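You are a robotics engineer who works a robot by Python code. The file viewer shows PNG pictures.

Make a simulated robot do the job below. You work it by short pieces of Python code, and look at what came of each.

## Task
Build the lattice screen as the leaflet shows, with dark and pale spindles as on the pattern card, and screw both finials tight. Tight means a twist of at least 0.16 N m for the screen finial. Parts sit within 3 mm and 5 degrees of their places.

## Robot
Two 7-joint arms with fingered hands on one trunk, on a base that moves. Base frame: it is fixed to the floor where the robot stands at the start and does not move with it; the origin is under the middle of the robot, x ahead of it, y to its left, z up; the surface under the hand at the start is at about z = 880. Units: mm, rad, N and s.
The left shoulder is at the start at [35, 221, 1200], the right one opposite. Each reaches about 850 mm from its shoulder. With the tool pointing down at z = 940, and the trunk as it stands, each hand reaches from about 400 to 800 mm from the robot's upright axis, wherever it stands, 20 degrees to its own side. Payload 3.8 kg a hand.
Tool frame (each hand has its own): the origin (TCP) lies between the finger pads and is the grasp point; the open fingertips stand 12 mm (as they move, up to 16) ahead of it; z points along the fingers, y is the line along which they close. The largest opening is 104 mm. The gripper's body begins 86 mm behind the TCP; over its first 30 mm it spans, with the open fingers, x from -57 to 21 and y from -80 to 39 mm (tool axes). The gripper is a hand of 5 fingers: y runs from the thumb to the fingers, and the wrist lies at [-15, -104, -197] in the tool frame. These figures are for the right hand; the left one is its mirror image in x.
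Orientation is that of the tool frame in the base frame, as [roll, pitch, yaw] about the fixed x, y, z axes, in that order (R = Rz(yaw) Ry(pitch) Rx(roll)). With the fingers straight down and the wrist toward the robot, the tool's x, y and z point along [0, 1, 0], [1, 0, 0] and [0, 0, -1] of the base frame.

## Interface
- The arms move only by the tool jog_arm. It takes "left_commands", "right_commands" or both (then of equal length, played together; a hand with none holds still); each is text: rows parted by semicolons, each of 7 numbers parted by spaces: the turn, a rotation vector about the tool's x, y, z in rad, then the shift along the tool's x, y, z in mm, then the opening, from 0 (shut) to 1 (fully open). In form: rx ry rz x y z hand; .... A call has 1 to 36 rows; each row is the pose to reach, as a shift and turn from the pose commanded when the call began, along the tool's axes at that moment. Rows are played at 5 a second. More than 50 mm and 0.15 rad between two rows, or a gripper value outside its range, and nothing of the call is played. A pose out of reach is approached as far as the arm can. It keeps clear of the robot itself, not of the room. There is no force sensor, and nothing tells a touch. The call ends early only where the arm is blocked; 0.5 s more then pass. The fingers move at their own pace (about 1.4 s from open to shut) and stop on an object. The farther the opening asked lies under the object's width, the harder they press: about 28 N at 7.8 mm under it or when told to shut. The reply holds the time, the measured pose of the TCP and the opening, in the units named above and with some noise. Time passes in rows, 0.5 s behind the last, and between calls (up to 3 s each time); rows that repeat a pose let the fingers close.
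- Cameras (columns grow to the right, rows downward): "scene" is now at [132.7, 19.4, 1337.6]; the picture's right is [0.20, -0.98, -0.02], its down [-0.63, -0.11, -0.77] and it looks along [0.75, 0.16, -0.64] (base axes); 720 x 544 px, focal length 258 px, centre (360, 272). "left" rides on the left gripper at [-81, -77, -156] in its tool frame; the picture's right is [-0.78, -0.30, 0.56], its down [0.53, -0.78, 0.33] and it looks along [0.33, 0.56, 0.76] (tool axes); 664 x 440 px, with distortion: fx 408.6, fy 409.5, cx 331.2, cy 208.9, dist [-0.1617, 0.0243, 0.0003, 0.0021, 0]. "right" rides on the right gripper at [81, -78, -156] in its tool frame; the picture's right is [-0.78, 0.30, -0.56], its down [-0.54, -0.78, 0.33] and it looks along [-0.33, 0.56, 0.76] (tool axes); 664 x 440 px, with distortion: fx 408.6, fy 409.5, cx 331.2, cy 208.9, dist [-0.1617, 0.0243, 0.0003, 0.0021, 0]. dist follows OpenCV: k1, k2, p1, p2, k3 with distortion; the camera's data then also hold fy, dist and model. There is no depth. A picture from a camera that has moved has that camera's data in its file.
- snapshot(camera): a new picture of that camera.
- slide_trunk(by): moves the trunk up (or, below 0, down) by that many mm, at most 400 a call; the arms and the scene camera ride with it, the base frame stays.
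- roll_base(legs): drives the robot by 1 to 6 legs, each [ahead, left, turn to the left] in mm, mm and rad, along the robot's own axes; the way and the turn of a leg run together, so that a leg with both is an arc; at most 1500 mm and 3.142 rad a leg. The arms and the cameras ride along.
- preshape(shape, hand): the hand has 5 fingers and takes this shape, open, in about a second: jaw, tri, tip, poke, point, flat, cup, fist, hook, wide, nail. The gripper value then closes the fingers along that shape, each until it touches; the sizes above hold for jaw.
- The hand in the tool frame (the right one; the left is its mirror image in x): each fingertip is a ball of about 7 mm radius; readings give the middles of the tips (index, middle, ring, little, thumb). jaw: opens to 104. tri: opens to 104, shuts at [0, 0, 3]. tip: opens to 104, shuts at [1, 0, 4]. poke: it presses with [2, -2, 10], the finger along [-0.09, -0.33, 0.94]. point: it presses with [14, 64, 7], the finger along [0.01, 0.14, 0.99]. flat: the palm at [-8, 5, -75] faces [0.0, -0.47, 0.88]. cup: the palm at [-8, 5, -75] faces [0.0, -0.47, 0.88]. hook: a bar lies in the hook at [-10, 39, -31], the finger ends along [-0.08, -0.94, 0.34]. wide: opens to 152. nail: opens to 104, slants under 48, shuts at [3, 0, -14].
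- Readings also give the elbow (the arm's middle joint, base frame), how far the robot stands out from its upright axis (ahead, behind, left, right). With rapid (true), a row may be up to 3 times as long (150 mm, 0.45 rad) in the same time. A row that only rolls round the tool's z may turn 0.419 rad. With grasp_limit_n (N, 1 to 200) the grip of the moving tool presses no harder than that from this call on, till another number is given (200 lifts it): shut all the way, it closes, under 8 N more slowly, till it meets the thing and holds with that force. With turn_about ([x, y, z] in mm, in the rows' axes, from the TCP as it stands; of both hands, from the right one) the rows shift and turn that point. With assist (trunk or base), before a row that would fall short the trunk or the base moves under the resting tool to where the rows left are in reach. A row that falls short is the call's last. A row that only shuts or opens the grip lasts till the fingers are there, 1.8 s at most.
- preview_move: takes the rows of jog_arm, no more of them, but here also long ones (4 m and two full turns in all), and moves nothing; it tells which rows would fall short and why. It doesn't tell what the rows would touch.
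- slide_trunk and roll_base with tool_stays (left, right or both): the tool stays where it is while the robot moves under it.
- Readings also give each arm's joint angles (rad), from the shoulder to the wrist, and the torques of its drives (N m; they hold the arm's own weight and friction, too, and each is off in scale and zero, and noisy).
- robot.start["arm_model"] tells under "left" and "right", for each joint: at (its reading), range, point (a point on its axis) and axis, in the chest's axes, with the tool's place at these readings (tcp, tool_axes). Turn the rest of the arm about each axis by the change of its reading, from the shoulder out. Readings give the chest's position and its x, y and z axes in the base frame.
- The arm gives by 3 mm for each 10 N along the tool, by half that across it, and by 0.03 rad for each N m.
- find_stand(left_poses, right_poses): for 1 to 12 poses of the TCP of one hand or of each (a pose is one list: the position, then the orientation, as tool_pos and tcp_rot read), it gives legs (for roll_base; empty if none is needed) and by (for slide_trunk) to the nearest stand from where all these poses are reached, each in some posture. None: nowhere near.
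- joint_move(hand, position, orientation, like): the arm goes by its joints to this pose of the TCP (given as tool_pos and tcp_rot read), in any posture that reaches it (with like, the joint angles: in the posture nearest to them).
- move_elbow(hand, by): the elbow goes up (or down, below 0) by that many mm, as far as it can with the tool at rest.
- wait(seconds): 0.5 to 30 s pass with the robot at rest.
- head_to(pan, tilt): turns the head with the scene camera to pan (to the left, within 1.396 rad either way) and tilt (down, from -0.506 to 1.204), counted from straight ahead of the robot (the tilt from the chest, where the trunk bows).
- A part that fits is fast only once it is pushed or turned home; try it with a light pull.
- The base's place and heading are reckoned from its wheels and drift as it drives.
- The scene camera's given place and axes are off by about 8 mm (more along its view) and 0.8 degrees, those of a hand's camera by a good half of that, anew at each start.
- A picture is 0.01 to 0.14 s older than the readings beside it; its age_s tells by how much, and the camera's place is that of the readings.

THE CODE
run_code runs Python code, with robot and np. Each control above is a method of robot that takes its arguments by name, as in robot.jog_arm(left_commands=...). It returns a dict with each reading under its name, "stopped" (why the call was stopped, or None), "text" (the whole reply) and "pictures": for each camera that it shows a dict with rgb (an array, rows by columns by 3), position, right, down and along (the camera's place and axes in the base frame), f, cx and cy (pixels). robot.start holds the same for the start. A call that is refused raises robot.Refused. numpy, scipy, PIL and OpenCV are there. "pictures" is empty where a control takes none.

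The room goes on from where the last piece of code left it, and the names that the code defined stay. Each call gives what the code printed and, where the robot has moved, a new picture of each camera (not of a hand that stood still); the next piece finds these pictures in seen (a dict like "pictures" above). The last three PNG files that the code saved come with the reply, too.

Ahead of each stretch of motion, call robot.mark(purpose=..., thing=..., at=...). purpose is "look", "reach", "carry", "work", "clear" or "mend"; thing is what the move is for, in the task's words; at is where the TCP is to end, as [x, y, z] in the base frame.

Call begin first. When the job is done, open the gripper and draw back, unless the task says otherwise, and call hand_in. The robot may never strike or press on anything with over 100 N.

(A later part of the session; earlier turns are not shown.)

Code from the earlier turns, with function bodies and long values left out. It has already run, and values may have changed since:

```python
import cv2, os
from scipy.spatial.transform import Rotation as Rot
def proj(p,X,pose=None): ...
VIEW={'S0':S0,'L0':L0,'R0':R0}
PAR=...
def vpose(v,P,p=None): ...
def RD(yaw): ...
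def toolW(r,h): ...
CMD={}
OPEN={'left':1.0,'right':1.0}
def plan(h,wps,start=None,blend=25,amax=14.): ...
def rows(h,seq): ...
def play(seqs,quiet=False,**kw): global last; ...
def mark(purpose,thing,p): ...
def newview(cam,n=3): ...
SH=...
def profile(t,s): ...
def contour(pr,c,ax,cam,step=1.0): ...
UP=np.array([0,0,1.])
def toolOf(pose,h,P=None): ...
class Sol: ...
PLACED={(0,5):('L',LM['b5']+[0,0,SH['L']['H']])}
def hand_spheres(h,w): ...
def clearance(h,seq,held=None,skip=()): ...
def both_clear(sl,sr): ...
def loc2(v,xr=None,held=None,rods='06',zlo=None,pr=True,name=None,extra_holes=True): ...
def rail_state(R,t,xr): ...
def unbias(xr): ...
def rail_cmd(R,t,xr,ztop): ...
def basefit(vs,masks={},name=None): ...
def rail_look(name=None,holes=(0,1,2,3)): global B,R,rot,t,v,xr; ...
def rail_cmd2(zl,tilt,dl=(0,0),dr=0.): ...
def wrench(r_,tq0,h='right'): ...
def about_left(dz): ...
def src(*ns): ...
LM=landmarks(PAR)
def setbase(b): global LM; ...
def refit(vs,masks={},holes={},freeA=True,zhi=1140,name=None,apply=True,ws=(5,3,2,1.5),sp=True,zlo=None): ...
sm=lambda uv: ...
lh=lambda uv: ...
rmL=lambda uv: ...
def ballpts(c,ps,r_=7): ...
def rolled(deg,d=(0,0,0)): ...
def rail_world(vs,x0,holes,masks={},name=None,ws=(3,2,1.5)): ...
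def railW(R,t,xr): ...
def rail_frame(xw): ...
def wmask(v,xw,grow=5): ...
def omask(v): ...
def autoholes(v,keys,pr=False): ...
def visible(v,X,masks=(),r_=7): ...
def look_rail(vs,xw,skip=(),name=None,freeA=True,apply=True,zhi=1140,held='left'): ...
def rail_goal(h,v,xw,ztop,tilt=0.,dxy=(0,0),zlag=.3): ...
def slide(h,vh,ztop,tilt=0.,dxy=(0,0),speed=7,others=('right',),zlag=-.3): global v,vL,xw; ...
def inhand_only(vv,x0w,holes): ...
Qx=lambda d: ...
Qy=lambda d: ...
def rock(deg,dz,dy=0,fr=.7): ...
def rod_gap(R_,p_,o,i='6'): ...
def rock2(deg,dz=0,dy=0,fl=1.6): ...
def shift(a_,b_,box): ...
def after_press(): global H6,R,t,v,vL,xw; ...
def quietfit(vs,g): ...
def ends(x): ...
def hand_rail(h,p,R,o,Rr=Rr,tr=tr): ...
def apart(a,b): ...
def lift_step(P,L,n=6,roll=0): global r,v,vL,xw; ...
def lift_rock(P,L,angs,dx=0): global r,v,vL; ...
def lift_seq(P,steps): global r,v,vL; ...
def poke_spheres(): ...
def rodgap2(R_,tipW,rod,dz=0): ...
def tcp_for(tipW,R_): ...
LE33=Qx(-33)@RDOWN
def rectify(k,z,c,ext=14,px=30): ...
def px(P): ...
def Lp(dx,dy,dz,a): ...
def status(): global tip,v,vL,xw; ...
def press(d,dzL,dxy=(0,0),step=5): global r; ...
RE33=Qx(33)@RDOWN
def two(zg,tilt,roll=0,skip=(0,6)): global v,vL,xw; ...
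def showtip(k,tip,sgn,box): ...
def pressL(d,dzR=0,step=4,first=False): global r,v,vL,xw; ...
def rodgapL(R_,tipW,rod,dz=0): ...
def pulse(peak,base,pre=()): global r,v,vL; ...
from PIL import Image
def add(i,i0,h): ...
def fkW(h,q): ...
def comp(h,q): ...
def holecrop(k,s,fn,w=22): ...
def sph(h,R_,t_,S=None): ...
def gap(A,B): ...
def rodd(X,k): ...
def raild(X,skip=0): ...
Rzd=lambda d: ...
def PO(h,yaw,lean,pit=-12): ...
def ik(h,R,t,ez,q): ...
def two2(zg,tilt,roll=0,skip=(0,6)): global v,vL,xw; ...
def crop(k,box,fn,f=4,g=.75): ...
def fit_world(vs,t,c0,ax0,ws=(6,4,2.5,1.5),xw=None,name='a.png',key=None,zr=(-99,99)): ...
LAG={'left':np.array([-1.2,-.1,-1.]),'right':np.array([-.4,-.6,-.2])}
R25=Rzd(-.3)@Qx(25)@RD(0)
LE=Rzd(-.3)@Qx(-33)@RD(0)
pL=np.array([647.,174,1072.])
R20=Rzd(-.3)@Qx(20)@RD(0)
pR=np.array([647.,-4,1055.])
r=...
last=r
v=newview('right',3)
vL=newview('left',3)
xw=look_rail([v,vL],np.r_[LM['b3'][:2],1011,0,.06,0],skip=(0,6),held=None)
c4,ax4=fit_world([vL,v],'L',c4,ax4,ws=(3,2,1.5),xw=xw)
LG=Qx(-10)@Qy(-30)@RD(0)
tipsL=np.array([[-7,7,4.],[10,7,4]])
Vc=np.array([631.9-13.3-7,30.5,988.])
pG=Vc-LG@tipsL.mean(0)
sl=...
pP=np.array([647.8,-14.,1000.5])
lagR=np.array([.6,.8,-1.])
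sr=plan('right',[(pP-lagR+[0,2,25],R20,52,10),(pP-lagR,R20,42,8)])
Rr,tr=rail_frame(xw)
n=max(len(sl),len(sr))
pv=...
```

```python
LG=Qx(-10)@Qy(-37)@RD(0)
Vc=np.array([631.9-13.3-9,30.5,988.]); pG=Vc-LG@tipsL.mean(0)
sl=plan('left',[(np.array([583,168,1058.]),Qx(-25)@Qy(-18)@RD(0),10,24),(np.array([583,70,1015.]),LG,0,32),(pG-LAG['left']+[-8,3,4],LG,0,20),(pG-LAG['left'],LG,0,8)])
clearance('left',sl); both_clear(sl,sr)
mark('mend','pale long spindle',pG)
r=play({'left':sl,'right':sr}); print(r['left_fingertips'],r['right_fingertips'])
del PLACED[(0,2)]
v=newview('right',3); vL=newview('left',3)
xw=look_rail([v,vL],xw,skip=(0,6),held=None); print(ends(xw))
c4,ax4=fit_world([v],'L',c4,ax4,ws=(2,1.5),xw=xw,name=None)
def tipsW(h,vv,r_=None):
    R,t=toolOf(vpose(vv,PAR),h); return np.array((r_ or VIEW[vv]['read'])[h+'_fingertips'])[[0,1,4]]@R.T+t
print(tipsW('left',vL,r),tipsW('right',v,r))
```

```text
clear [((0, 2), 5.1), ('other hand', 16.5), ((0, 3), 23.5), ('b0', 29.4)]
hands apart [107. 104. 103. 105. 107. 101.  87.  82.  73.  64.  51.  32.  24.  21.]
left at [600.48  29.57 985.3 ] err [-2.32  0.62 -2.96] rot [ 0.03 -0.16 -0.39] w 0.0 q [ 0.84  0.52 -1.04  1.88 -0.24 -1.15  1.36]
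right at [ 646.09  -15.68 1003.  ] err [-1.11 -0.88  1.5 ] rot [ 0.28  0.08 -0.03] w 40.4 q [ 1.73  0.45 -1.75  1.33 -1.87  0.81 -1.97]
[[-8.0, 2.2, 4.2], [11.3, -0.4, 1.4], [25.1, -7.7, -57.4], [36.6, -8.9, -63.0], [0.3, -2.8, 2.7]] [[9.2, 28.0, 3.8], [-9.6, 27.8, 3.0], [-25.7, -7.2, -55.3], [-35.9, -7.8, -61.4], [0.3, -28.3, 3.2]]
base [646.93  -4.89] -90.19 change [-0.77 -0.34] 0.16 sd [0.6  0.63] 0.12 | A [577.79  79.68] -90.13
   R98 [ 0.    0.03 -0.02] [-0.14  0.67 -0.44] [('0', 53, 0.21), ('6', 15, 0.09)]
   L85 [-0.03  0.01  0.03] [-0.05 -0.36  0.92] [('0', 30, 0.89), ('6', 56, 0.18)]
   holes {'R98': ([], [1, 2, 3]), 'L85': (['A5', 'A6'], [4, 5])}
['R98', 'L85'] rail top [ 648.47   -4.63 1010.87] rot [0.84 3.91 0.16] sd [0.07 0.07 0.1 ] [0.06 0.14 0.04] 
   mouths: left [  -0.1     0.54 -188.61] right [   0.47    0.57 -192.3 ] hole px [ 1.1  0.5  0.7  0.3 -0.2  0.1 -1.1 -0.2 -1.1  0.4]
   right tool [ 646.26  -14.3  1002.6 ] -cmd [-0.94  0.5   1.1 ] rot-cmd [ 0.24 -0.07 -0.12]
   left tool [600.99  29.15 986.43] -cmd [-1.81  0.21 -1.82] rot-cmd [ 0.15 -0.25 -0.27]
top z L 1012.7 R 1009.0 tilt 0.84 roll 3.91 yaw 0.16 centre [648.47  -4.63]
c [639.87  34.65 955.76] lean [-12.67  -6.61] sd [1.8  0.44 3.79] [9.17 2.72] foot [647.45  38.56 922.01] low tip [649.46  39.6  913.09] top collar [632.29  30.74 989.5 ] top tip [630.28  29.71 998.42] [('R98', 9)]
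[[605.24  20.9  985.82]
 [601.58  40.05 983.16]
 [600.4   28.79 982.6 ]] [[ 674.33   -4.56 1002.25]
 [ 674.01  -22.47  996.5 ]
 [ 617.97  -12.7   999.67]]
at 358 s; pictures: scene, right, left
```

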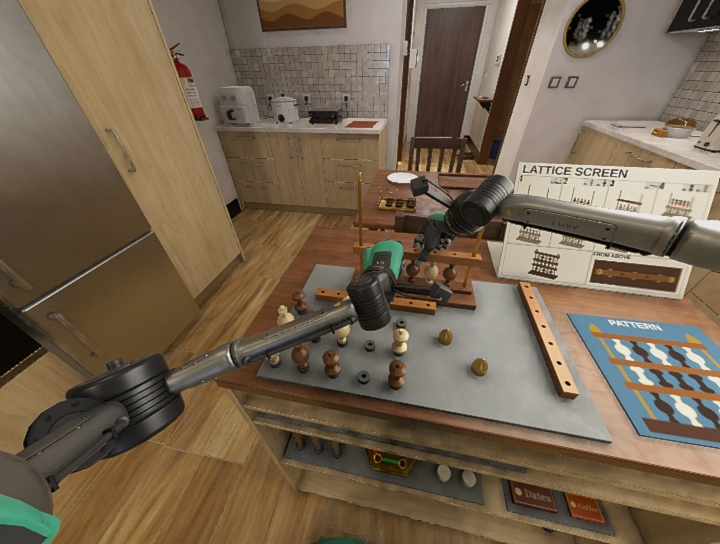

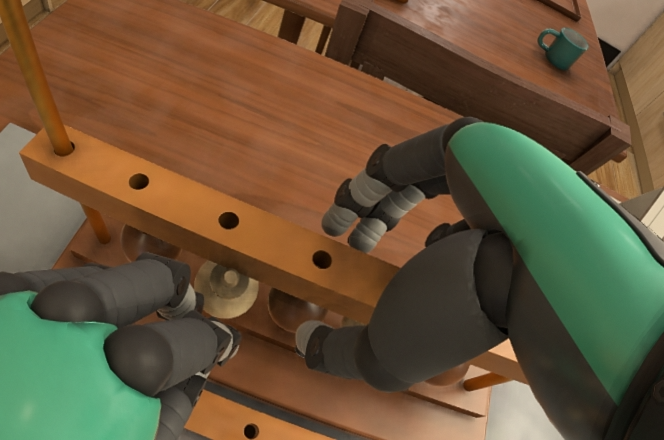

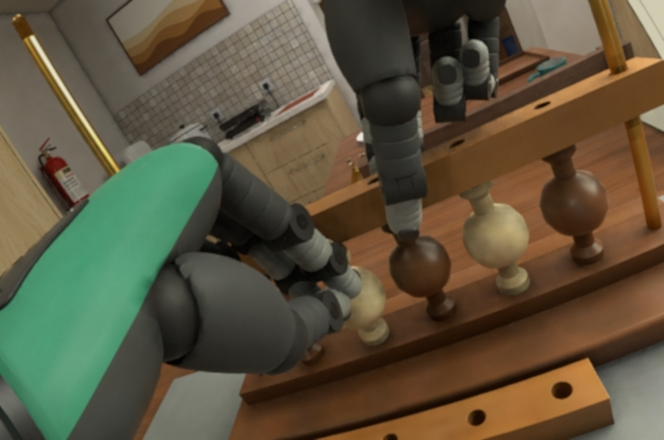

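```python
setbase(np.r_[647.6,-4.5,np.radians(-90.33)])
Rl,tl=CMD['left']; Rl2=Rzd(-9)@Rl
TL=tipsW('left',vL,r); tcpL=toolOf(vpose(vL,PAR),'left')[1]; TL2=(TL-tcpL)@Rzd(-9).T
want=np.array([617.0,22.6,987.5]); tcp2=want-TL2[0]; print(TL2+tcp2,np.linalg.norm((TL2+tcp2-[631.9,30.3,988])[:,:2],axis=1)-15.7)
pg2=tl+(tcp2-tcpL); Rc,tc=CMD['right']; pr2=tc+[1.5,0,.5]
sl=plan('left',[(pg2,Rl2,0,4)]); n=len(sl)
sr=[(pr2,Rc,40/104)]*max(1,n-2)+[(pr2,Rc,36/104),(pr2,Rc,32/104),(pr2,Rc,0)]
r=play({'left':sl,'right':sr}); print(r['left_fingertips'],r['right_fingertips'])
v=newview('right',3); vL=newview('left',3)
def lookmid(zg,tilt=0,roll=0):
    global v,vL,xw
    v=newview('right',3); vL=newview('left',3); b0=PAR['b'].copy()
    xw=look_rail([v,vL],np.r_[LM['b3'][:2],zg,np.radians([tilt,roll,0])],skip=(0,6),held='right'); print(ends(xw))
    print(tipsW('left',vL,r).round(1).tolist(),tipsW('right',v,r).round(1).tolist())
lookmid(1011,.3,2)
crop(v,(100,150,380,400),'a.png',4); crop(vL,(260,130,560,380),'b.png',4)
```

```text
[[617.    22.6  987.5 ]
 [616.38  42.08 984.84]
 [613.45  31.15 984.27]] [1.07 3.79 2.77]
left at [613.17  30.81 987.5 ] err [-2.74 -0.4  -2.44] rot [0.38 0.01 0.15] w 0.0 q [ 0.87  0.59 -1.03  1.84 -0.09 -0.94  1.28]
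right at [ 648.54  -14.05 1001.2 ] err [-0.16  0.75 -0.8 ] rot [ 0.34  0.08 -0.2 ] w 16.8 q [ 1.73  0.44 -1.74  1.32 -1.87  0.81 -1.98]
[[-8.2, 3.0, 4.0], [9.3, -0.9, 1.8], [24.8, -3.8, -66.1], [37.3, -4.9, -71.4], [-1.4, -0.7, 1.6]] [[9.5, 14.0, 3.9], [-10.1, 14.8, 3.3], [-24.2, -7.4, -62.3], [-35.7, -6.7, -67.3], [-0.4, -18.4, 2.4]]
base [646.96  -4.53] -90.18 change [-0.64 -0.03] 0.15 sd [0.57 0.63] 0.12 | A [577.78  80.09] -90.13
   R100 [ 0.01 -0.01 -0.02] [-0.2  -0.06 -0.03] [('0', 34, 0.17), ('6', 15, 0.12)]
   L87 [0.01 0.01 0.05] [-0.05 -0.58 -0.14] [('0', 25, 0.06), ('6', 57, 0.1)]
   holes {'R100': ([], [1, 3]), 'L87': (['A6'], [5])}
['R100', 'L87'] rail top [ 647.1   -4.9 1011.1] rot [1.21 0.55 0.09] sd [0.07 0.08 0.12] [0.07 0.17 0.04] 
   mouths: left [  -0.23    0.02 -187.58] right [   0.13    0.08 -192.97] hole px [ 1.   0.4 -0.2  0.  -0.8  0.1]
   right tool [ 648.47  -13.96 1002.62] -cmd [-0.23  0.84  0.62] rot-cmd [ 0.29 -0.16 -0.18] rail in hand [11.43 -1.42 -4.82] [  0.77 -19.09  -0.26]
   left tool [614.41  31.02 988.68] -cmd [-1.5  -0.18 -1.26] rot-cmd [ 0.38 -0.06  0.2 ]
top z L 1013.8 R 1008.4 tilt 1.21 roll 0.55 yaw 0.09 centre [647.1  -4.9]
[[617.9, 22.1, 988.7], [616.1, 39.7, 985.2], [614.6, 29.3, 987.2]] [[662.6, -3.8, 1002.3], [663.2, -22.4, 996.1], [630.1, -13.3, 1000.2]]
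at 363 s; pictures: scene, right, left, a.png, b.png
```

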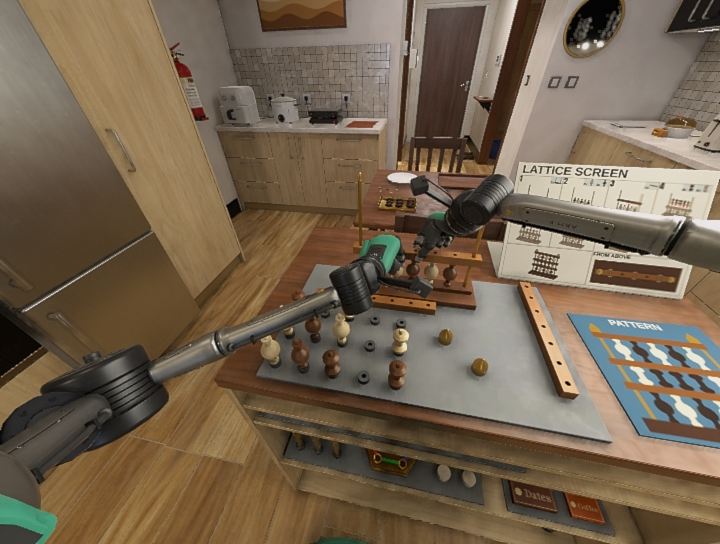

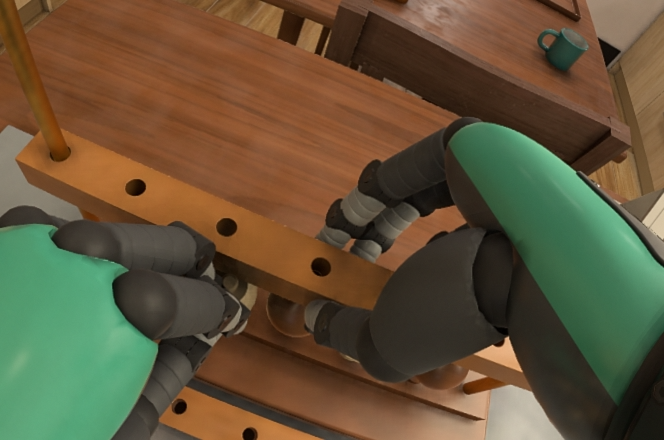

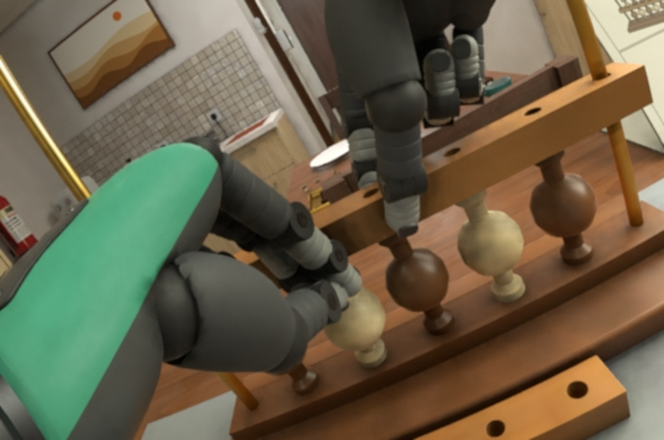

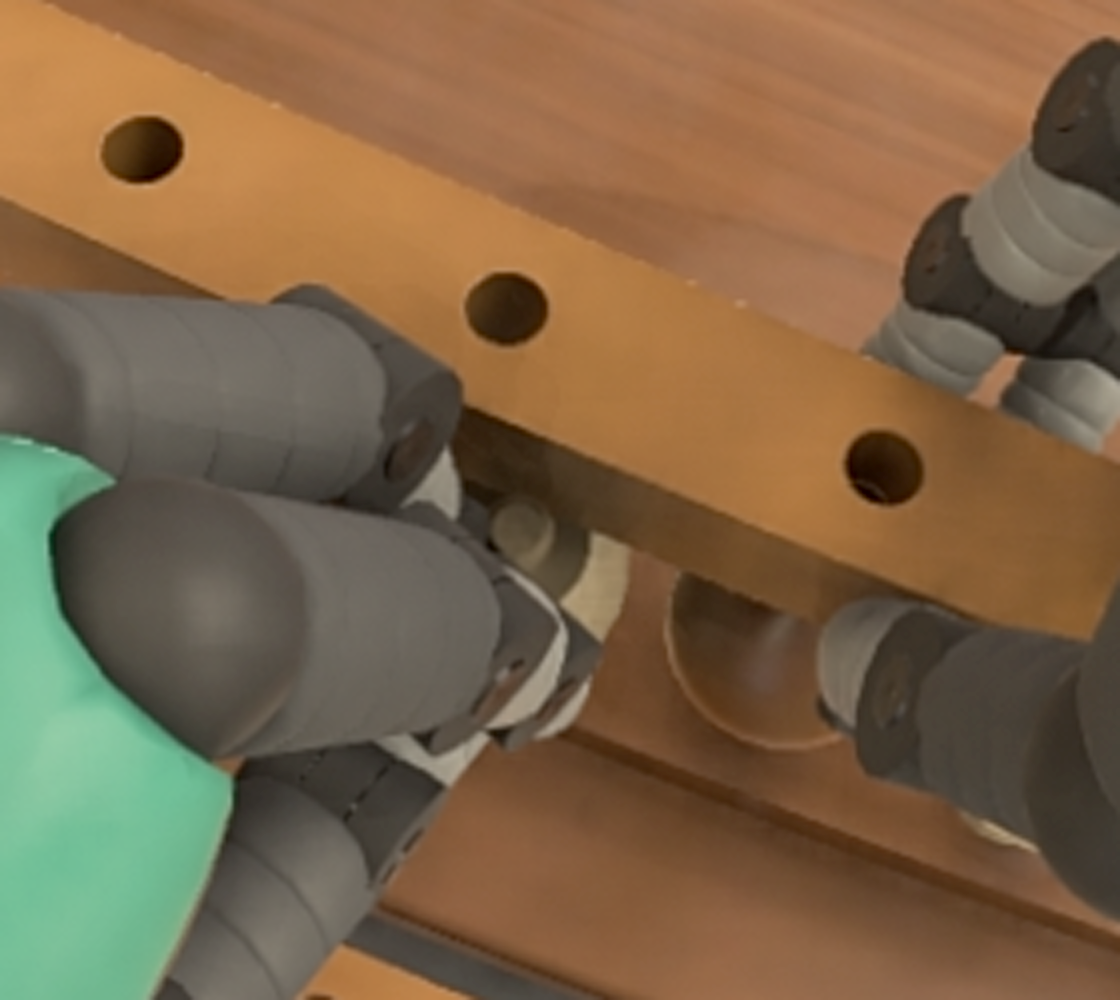

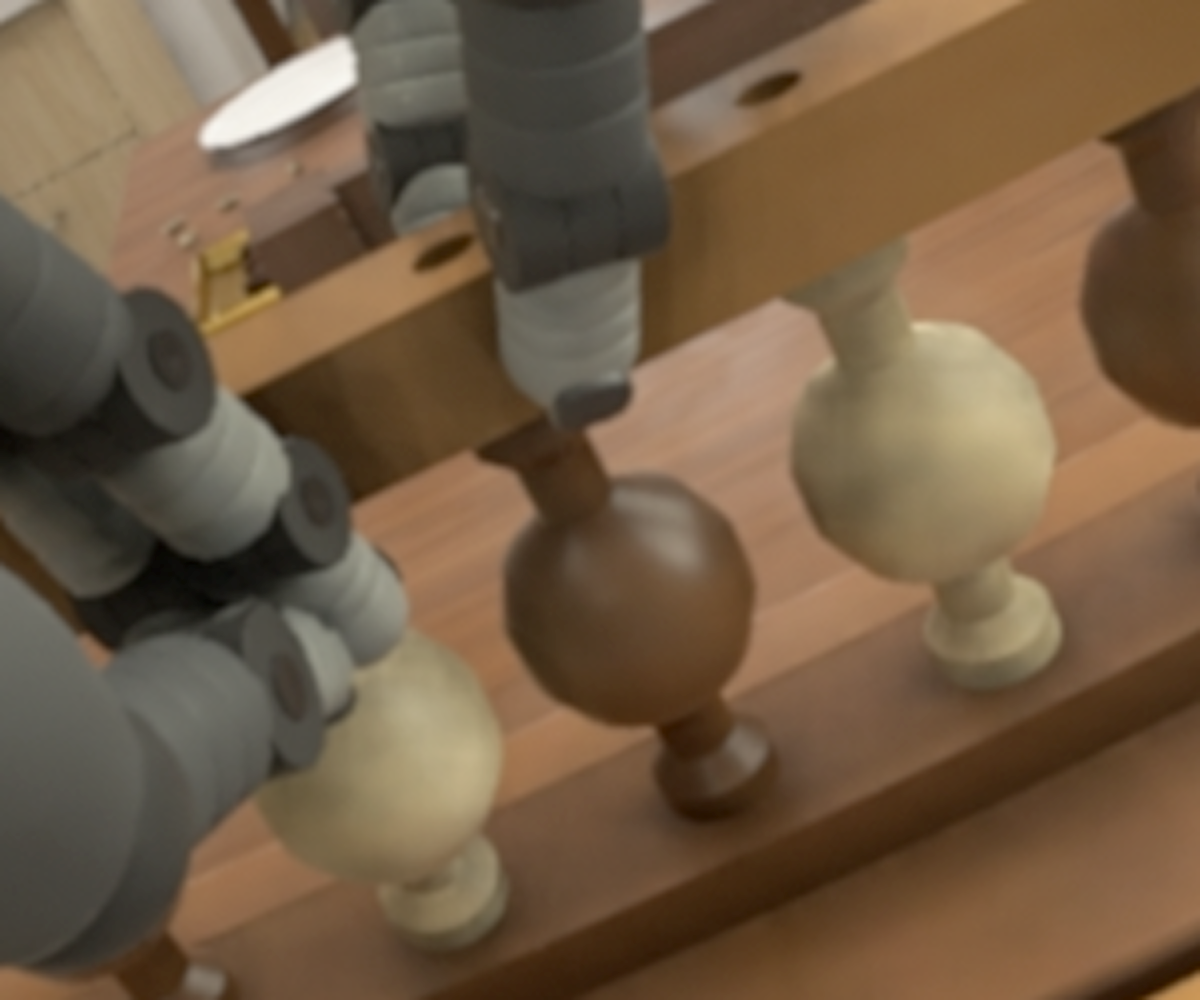

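```python
def liftR(dz,dt=0,dx=0,dy=0):
    global r
    Rc,tc=CMD['right']; n=max(2,int(np.ceil(abs(dz)/1.6)))
    r=play({'right':[(tc+np.array([dx,dy,dz])*(i+1)/n,Qx(dt*(i+1)/n)@Rc,0) for i in range(n)]})
    print(np.array(r['right_fingertips'])[[0,1,4]].tolist())
liftR(3,-.9,-.4)
lookmid(1014,.5,.5)
```

```text
right at [ 648.13  -15.39 1003.2 ] err [-0.17 -0.59 -1.8 ] rot [ 0.32  0.09 -0.09] w 16.7 q [ 1.74  0.44 -1.75  1.32 -1.87  0.83 -1.98]
[[7.8, 14.1, 4.6], [-10.1, 14.8, 3.3], [-0.4, -18.4, 2.4]]
base [646.77  -4.39] -90.09 change [-0.18  0.14] 0.09 sd [0.57 0.62] 0.12 | A [577.7  80.3] -90.16
   R101 [ 0.01 -0.   -0.01] [ 0.04 -0.05  0.04] [('0', 30, 0.16), ('6', 17, 0.12)]
   L88 [ 0.01 -0.    0.03] [-0.24 -0.39 -0.21] [('0', 25, 0.05), ('6', 56, 0.08)]
   holes {'R101': ([], [1, 3]), 'L88': (['A6'], [5])}
['R101', 'L88'] rail top [ 646.38   -4.63 1012.31] rot [ 0.34  0.66 -0.14] sd [0.06 0.07 0.08] [0.05 0.15 0.04] 
   mouths: left [  -0.31   -0.13 -188.32] right [  -0.94   -0.12 -189.81] hole px [ 0.3  0.1  0.3  0.  -1.1  0.3]
   right tool [ 648.26  -13.62 1002.72] -cmd [-0.04  1.18 -2.28] rot-cmd [ 0.36 -0.13 -0.18] rail in hand [11.66 -1.94 -6.05] [  0.83 -19.13  -0.12]
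   left tool [614.53  31.51 988.49] -cmd [-1.37  0.3  -1.45] rot-cmd [ 0.36 -0.05  0.22]
top z L 1013.1 R 1011.6 tilt 0.34 roll 0.66 yaw -0.14 centre [646.38  -4.63]
[[618.0, 22.6, 988.5], [616.2, 40.2, 985.0], [614.7, 29.8, 987.0]] [[662.4, -4.9, 1001.0], [663.0, -22.2, 996.3], [629.9, -13.0, 1000.3]]
at 363 s; pictures: scene
```

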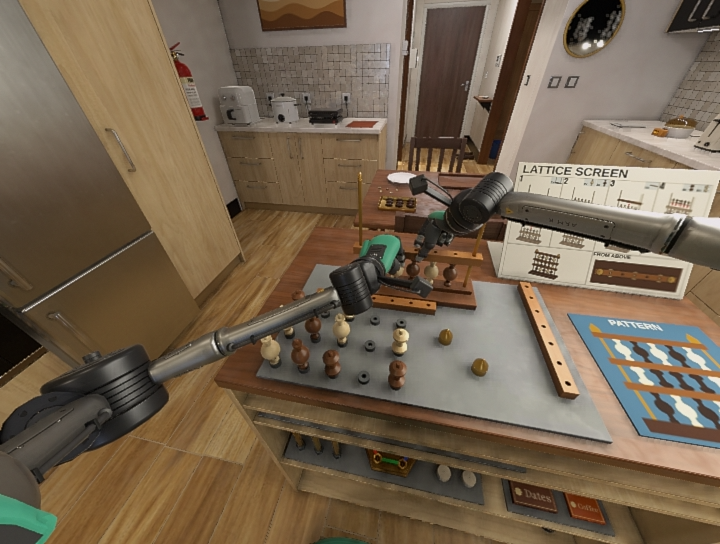

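```python
liftR(4,.15,0)
lookmid(1016,.4,.5)
```

```text
right at [ 647.72  -15.34 1008.  ] err [-0.58 -0.54 -1.  ] rot [ 0.17 -0.03 -0.13] w 16.7 q [ 1.74  0.44 -1.74  1.32 -1.87  0.83 -1.98]
[[7.8, 14.1, 4.6], [-10.1, 14.8, 3.3], [-0.4, -18.4, 2.4]]
base [647.05  -4.75] -90.12 change [ 0.27 -0.36] -0.03 sd [0.57 0.63] 0.12 | A [577.84  79.97] -90.11
   R102 [ 0.01 -0.03 -0.02] [-0.4   0.05 -0.16] [('0', 36, 0.12), ('6', 17, 0.07)]
   L89 [0.01 0.02 0.04] [ 0.01 -0.66 -0.01] [('0', 26, 0.09), ('6', 56, 0.08)]
   holes {'R102': ([], [1, 3]), 'L89': (['A6'], [4, 5])}
['R102', 'L89'] rail top [ 647.16   -5.13 1016.7 ] rot [-0.06  0.59  0.15] sd [0.07 0.08 0.11] [0.07 0.17 0.04] 
   mouths: left [  -0.42   -0.41 -184.81] right [   0.24   -0.41 -184.55] hole px [ 0.4  0.2 -0.4 -0.1  1.   4.3 -4.1 -4. ]
   right tool [ 648.51  -14.51 1008.61] -cmd [ 0.21  0.29 -0.39] rot-cmd [ 0.17 -0.25 -0.1 ] rail in hand [11.53 -1.38 -4.52] [  0.91 -19.48  -0.28]
   left tool [614.78  31.05 988.52] -cmd [-1.12 -0.16 -1.41] rot-cmd [ 0.37 -0.05  0.2 ]
top z L 1016.6 R 1016.8 tilt -0.06 roll 0.59 yaw 0.15 centre [647.16  -5.13]
[[618.3, 22.1, 988.5], [616.5, 39.7, 985.0], [614.9, 29.3, 987.1]] [[662.7, -5.7, 1006.9], [663.3, -23.0, 1002.2], [630.1, -14.0, 1006.1]]
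at 364 s; pictures: scene, right
```

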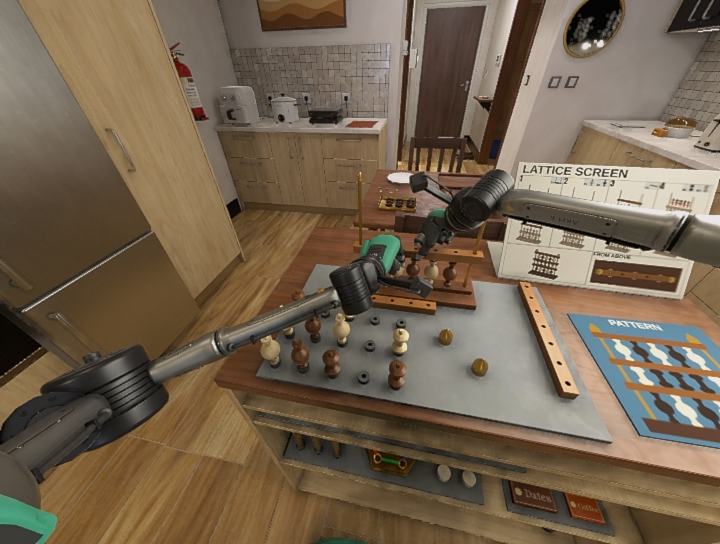

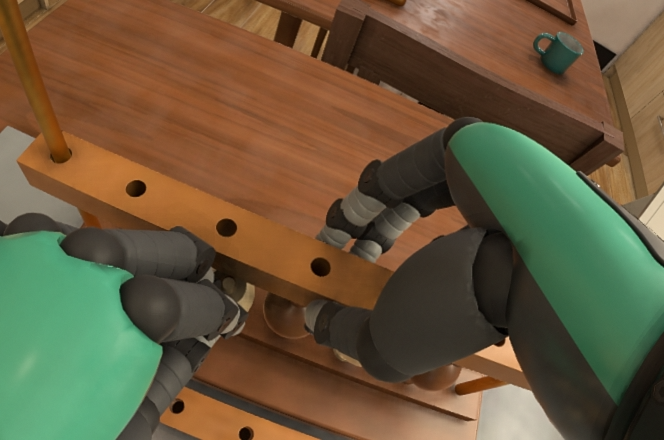

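```python
liftR(4.5,.2,0)
lookmid(1021,.1,.5)
crop(v,(150,170,400,400),'a.png',4); crop(vL,(280,120,640,380),'b.png',3)
```

```text
right at [ 647.47  -14.6  1013.7 ] err [-0.83  0.2   0.2 ] rot [-0.03 -0.03 -0.13] w 16.0 q [ 1.75  0.44 -1.74  1.32 -1.86  0.84 -1.98]
[[7.8, 14.1, 4.6], [-10.4, 14.3, 4.0], [0.5, -17.8, 2.5]]
base [646.91  -4.62] -90.21 change [-0.13  0.13] -0.09 sd [0.57 0.61] 0.1 | A [577.73  79.97] -90.15
   R103 [ 0.05  0.04 -0.03] [-0.25 -0.14 -0.31] [('0', 40, 0.17), ('6', 24, 0.09)]
   L90 [0.   0.02 0.04] [ 0.08 -0.53 -0.03] [('0', 26, 0.07), ('6', 58, 0.07)]
   holes {'R103': ([], [1, 3]), 'L90': (['A6'], [4, 5])}
['R103', 'L90'] rail top [ 647.15   -5.64 1020.34] rot [1.16 0.46 0.4 ] sd [0.09 0.07 0.16] [0.1  0.22 0.05] 
   mouths: left [  -0.8    -0.64 -178.45] right [   0.96   -0.59 -183.62] hole px [ 0.9  0.3  0.   0.2 -0.5 -1.6 -0.8  0.8]
   right tool [ 648.48  -14.57 1012.61] -cmd [ 0.18  0.23 -0.89] rot-cmd [ 0.04 -0.23 -0.13] rail in hand [10.98 -1.36 -4.32] [  0.8  -18.33  -0.49]
   left tool [614.67  30.96 988.38] -cmd [-1.23 -0.24 -1.56] rot-cmd [ 0.38 -0.04  0.2 ]
top z L 1022.9 R 1017.7 tilt 1.16 roll 0.46 yaw 0.40 centre [647.15  -5.64]
[[618.1, 22.0, 988.4], [616.4, 39.6, 984.9], [614.8, 29.3, 986.9]] [[662.6, -5.8, 1010.9], [662.7, -23.1, 1005.4], [630.7, -13.1, 1010.3]]
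at 365 s; pictures: scene, right, a.png, b.png
```

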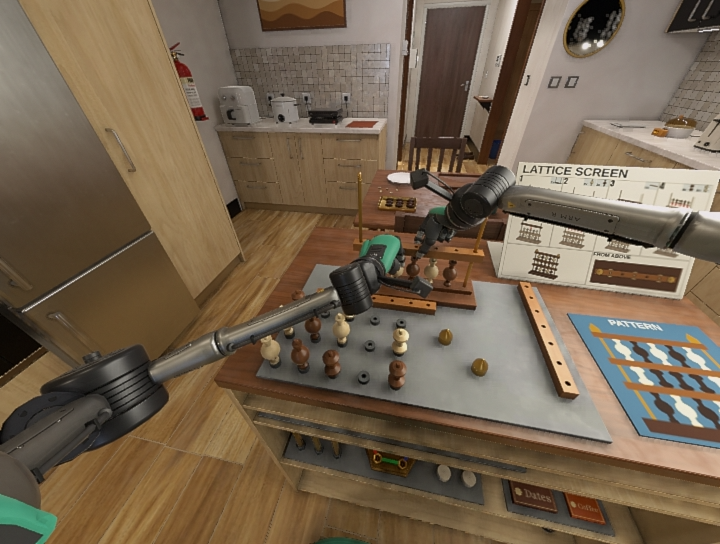

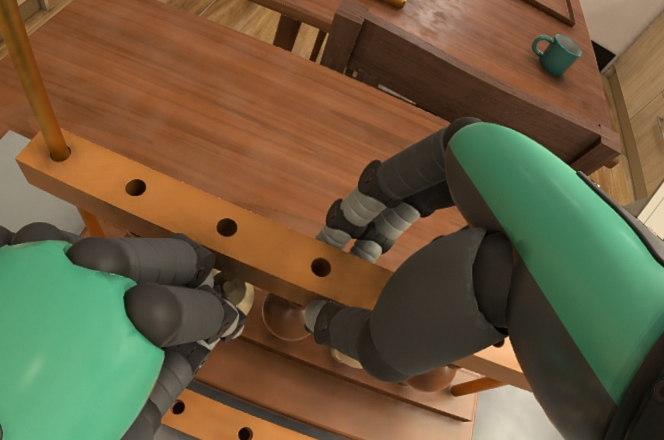

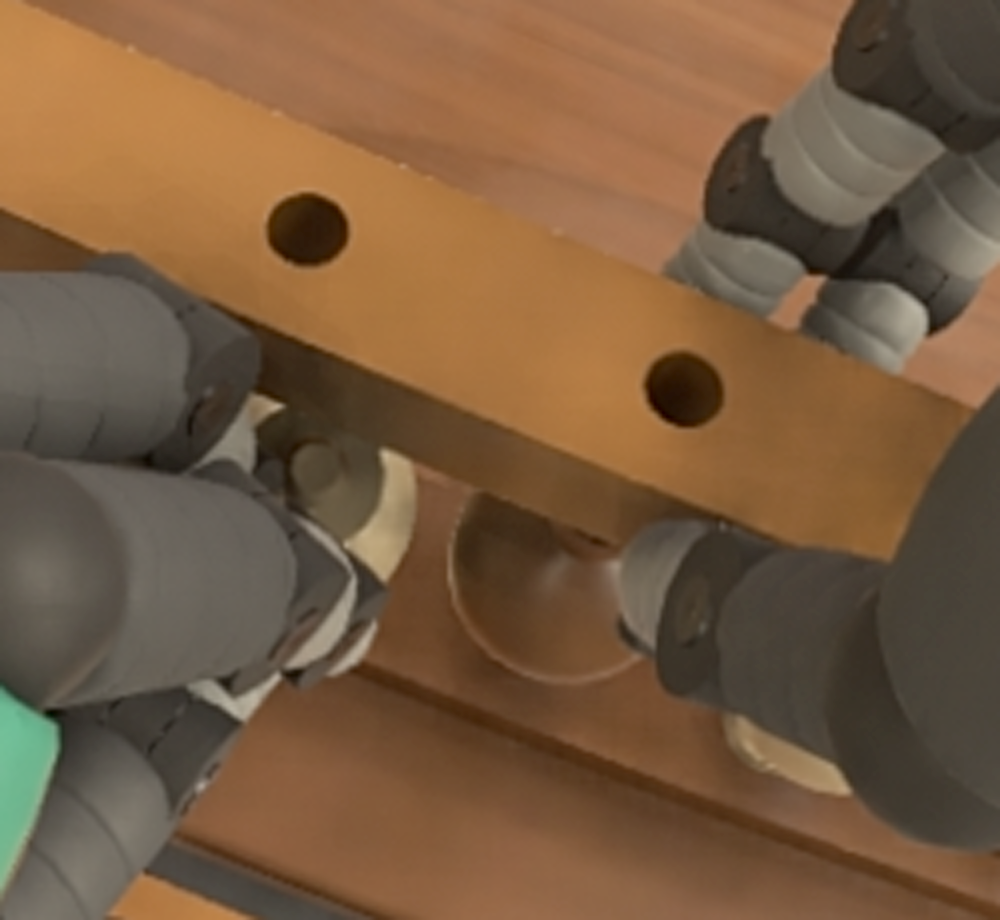

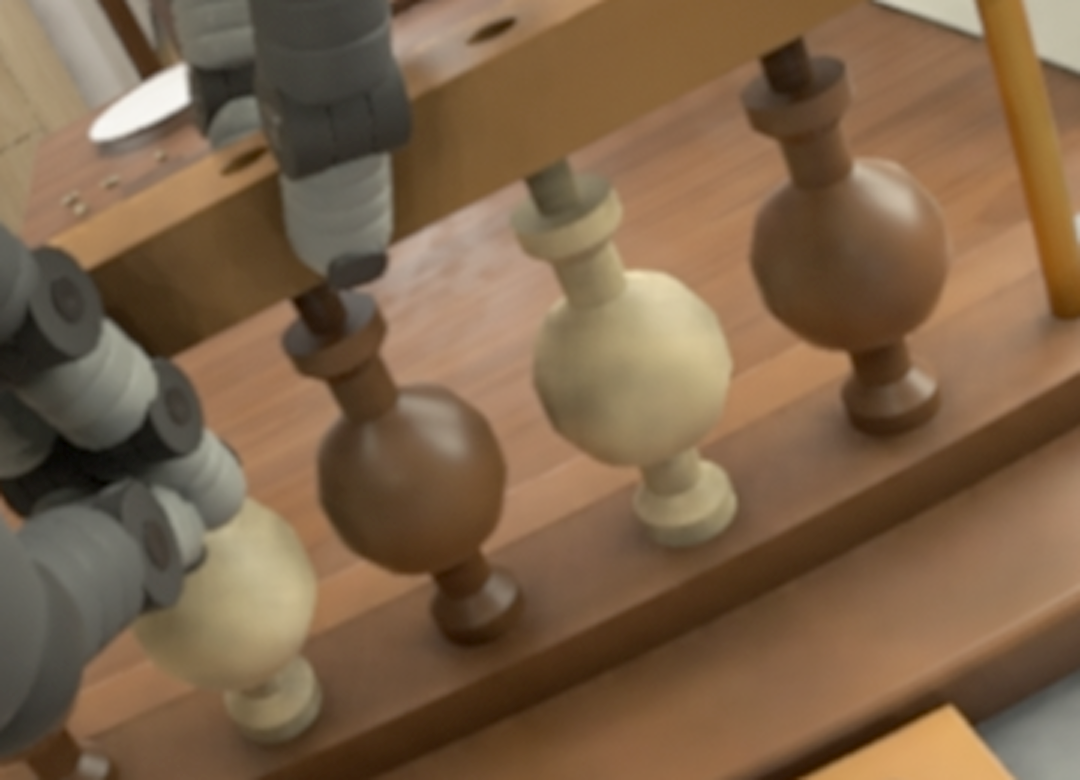

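```python
Rl,tl=CMD['left']; Rc,tc=CMD['right']
sl=[(tl+np.array([7.,4.3,.5])*u,Rl,0) for u in (.1,.3,.55,.8,1,1)]
sr=[(tc+[0,0,1.],Rc,0)]
r=play({'left':sl,'right':sr}); print(np.array(r['left_fingertips'])[[0,1,4]].tolist())
lookmid(1021.5,.4,.5)
crop(v,(150,170,400,400),'a.png',4); crop(vL,(250,120,640,400),'b.png',3)
```

```text
left at [619.04  36.05 988.9 ] err [-3.87  0.55 -1.54] rot [ 0.31 -0.1  -0.01] w 0.0 q [ 0.9   0.6  -1.04  1.83 -0.08 -0.92  1.29]
right at [ 648.35  -14.83 1014.9 ] err [ 0.05 -0.03  0.4 ] rot [ 0.14 -0.08 -0.15] w 16.0 q [ 1.75  0.44 -1.74  1.32 -1.85  0.84 -1.99]
[[-8.2, 3.0, 4.0], [9.3, -1.4, 0.9], [-1.4, -0.7, 1.6]]
base [646.28  -4.64] -90.17 change [-0.63 -0.02] 0.04 sd [0.57 0.6 ] 0.09 | A [577.39  79.95] -90.26
   R104 [-0.   -0.01 -0.  ] [-0.22  0.09 -0.21] [('0', 33, 0.19), ('6', 23, 0.09)]
   L91 [0.   0.   0.04] [ 0.2  -0.1   0.31] [('0', 25, 0.05), ('6', 58, 0.12)]
   holes {'R104': ([], [1, 3]), 'L91': (['A6'], [4, 5])}
['R104', 'L91'] rail top [ 647.17   -5.05 1021.34] rot [1.55 1.39 0.27] sd [0.08 0.09 0.15] [0.12 0.31 0.07] 
   mouths: left [  -0.17    0.08 -176.58] right [   0.98    0.17 -183.47] hole px [ 0.4  0.1  0.5  0.4 -1.2 -1.2 -0.8  1.4]
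   right tool [ 648.27  -13.86 1013.41] -cmd [-0.03  0.94 -1.09] rot-cmd [ 0.01 -0.22 -0.24] rail in hand [10.94 -1.15 -4.54] [  1.71 -17.92  -0.36]
   left tool [619.39  35.39 989.49] -cmd [-3.51 -0.11 -0.94] rot-cmd [ 0.38 -0.16  0.23]
top z L 1024.8 R 1017.9 tilt 1.55 roll 1.39 yaw 0.27 centre [647.17  -5.05]
[[622.9, 26.4, 989.5], [620.2, 44.3, 986.4], [619.5, 33.7, 988.1]] [[662.1, -4.7, 1012.9], [663.6, -21.8, 1007.1], [630.0, -12.8, 1011.7]]
at 367 s; pictures: scene, left, a.png, b.png
```

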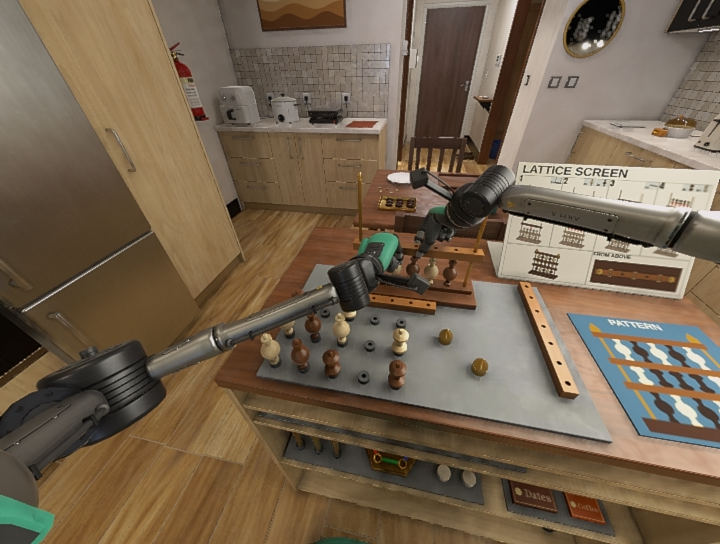

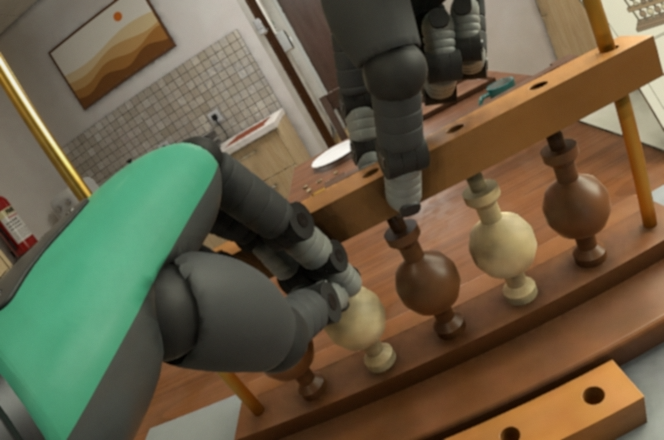

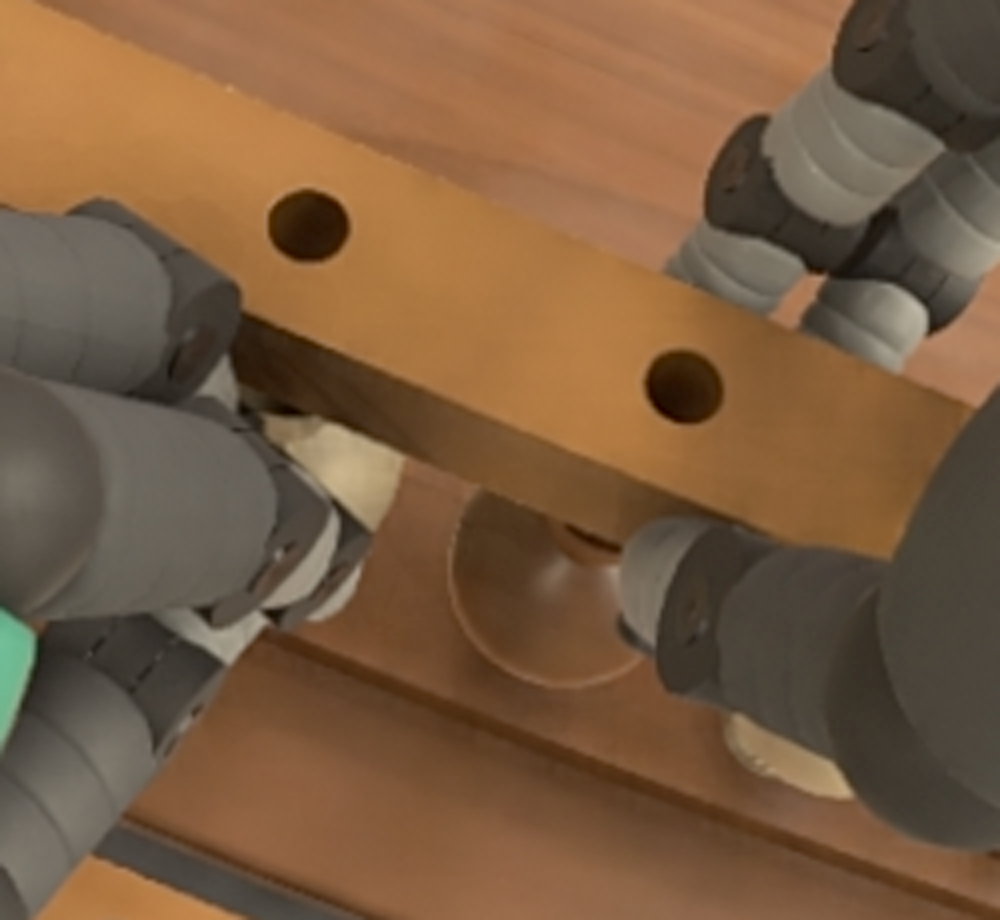

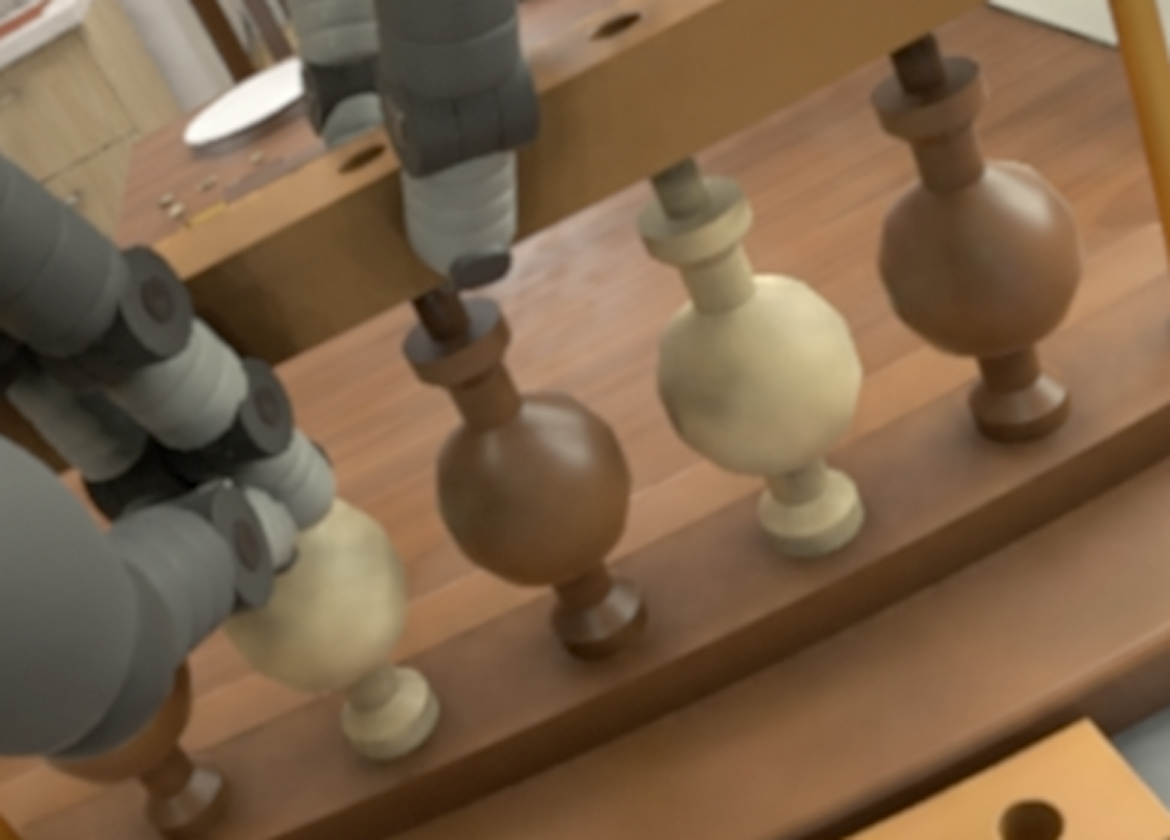

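```python
for i in (2,3,4,5):
    print(i,LM['b%d'%i][:2],end=' ')
    fit_world([vL,v],'L',LM['b%d'%i]+[0,0,34.8],np.array([0,0,1.]),ws=(3,2,1.5),xw=xw,name='a.png' if i==2 else None,key=(0,i))
```

```text
2 [646.41  39.35] c [648.31  39.35 953.07] lean [-5.24 -1.84] sd [0.39 0.12 0.44] [1.17 0.62] foot [651.49  40.46 918.43] low tip [652.33  40.76 909.27] top collar [645.14  38.24 987.72] top tip [644.3   37.95 996.88] [('L91', 70), ('R104', 11)]
3 [646.28  -4.64] c [646.44  -4.9  954.45] lean [ 0.94 -0.13] sd [0.16 0.05 0.17] [0.49 0.18] foot [645.86  -4.83 919.65] low tip [645.71  -4.8  910.45] top collar [647.01  -4.98 989.25] top tip [647.16  -5.   998.45] [('L91', 186), ('R104', 56)]
4 [646.16 -48.62] c [645.8  -48.35 954.64] lean [-5.83  1.23] sd [0.17 0.07 0.17] [0.51 0.17] foot [649.33 -49.1  920.02] low tip [650.26 -49.29 910.87] top collar [642.26 -47.61 989.26] top tip [641.33 -47.42 998.41] [('L91', 184), ('R104', 18)]
5 [646.03 -92.61] c [646.35 -92.52 954.36] lean [ 0.44 -0.51] sd [0.17 0.1  0.16] [0.56 0.32] foot [646.08 -92.21 919.55] low tip [646.01 -92.13 910.35] top collar [646.61 -92.82 989.17] top tip [646.68 -92.9  998.37] [('L91', 198), ('R104', 37)]
at 367 s; pictures: a.png
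```

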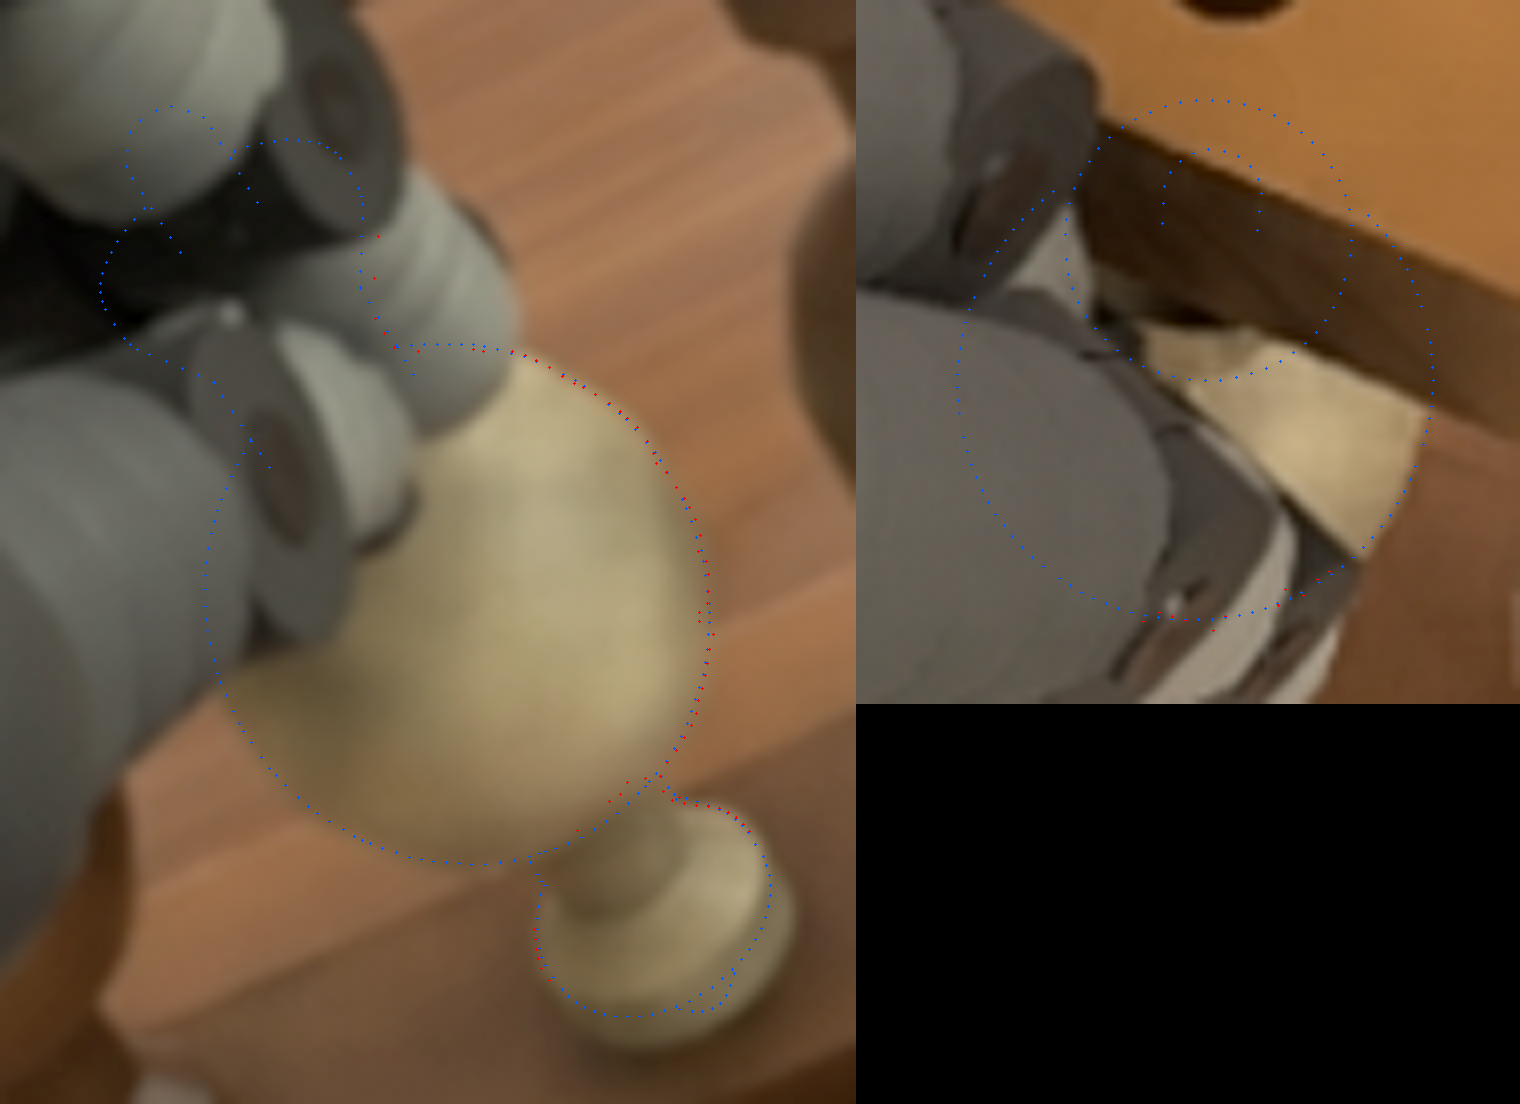

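```python
def draw_sp(k,items,box,fn,f=5,g=.75):
    u0,v0,u1,v1=box; ps=vpose(k,PAR); im=cv2.resize(VIEW[k]['rgb'][v0:v1,u0:u1],None,fx=f,fy=f,interpolation=cv2.INTER_CUBIC); im=(255*(im/255.)**g).astype(np.uint8).copy()
    for t,c,ax in items:
        o,X,N,sb_,e1=contour(profile(t,SH[t]),c,ax,ps[1],1.2)
        for q in (proj(VIEW[k],X,ps)-[u0,v0]+.5)*f: cv2.circle(im,(int(q[0]),int(q[1])),1,(0,255,0),-1)
    Image.fromarray(im).save(fn)
items=[('L',LM['b%d'%i]+[0,0,34.8],UP) for i in range(1,6)]
draw_sp(vL,items,(260,160,550,410),'a.png',5); draw_sp(v,items,(160,240,380,380),'b.png',6)
```

```text
at 367 s; pictures: a.png, b.png
```

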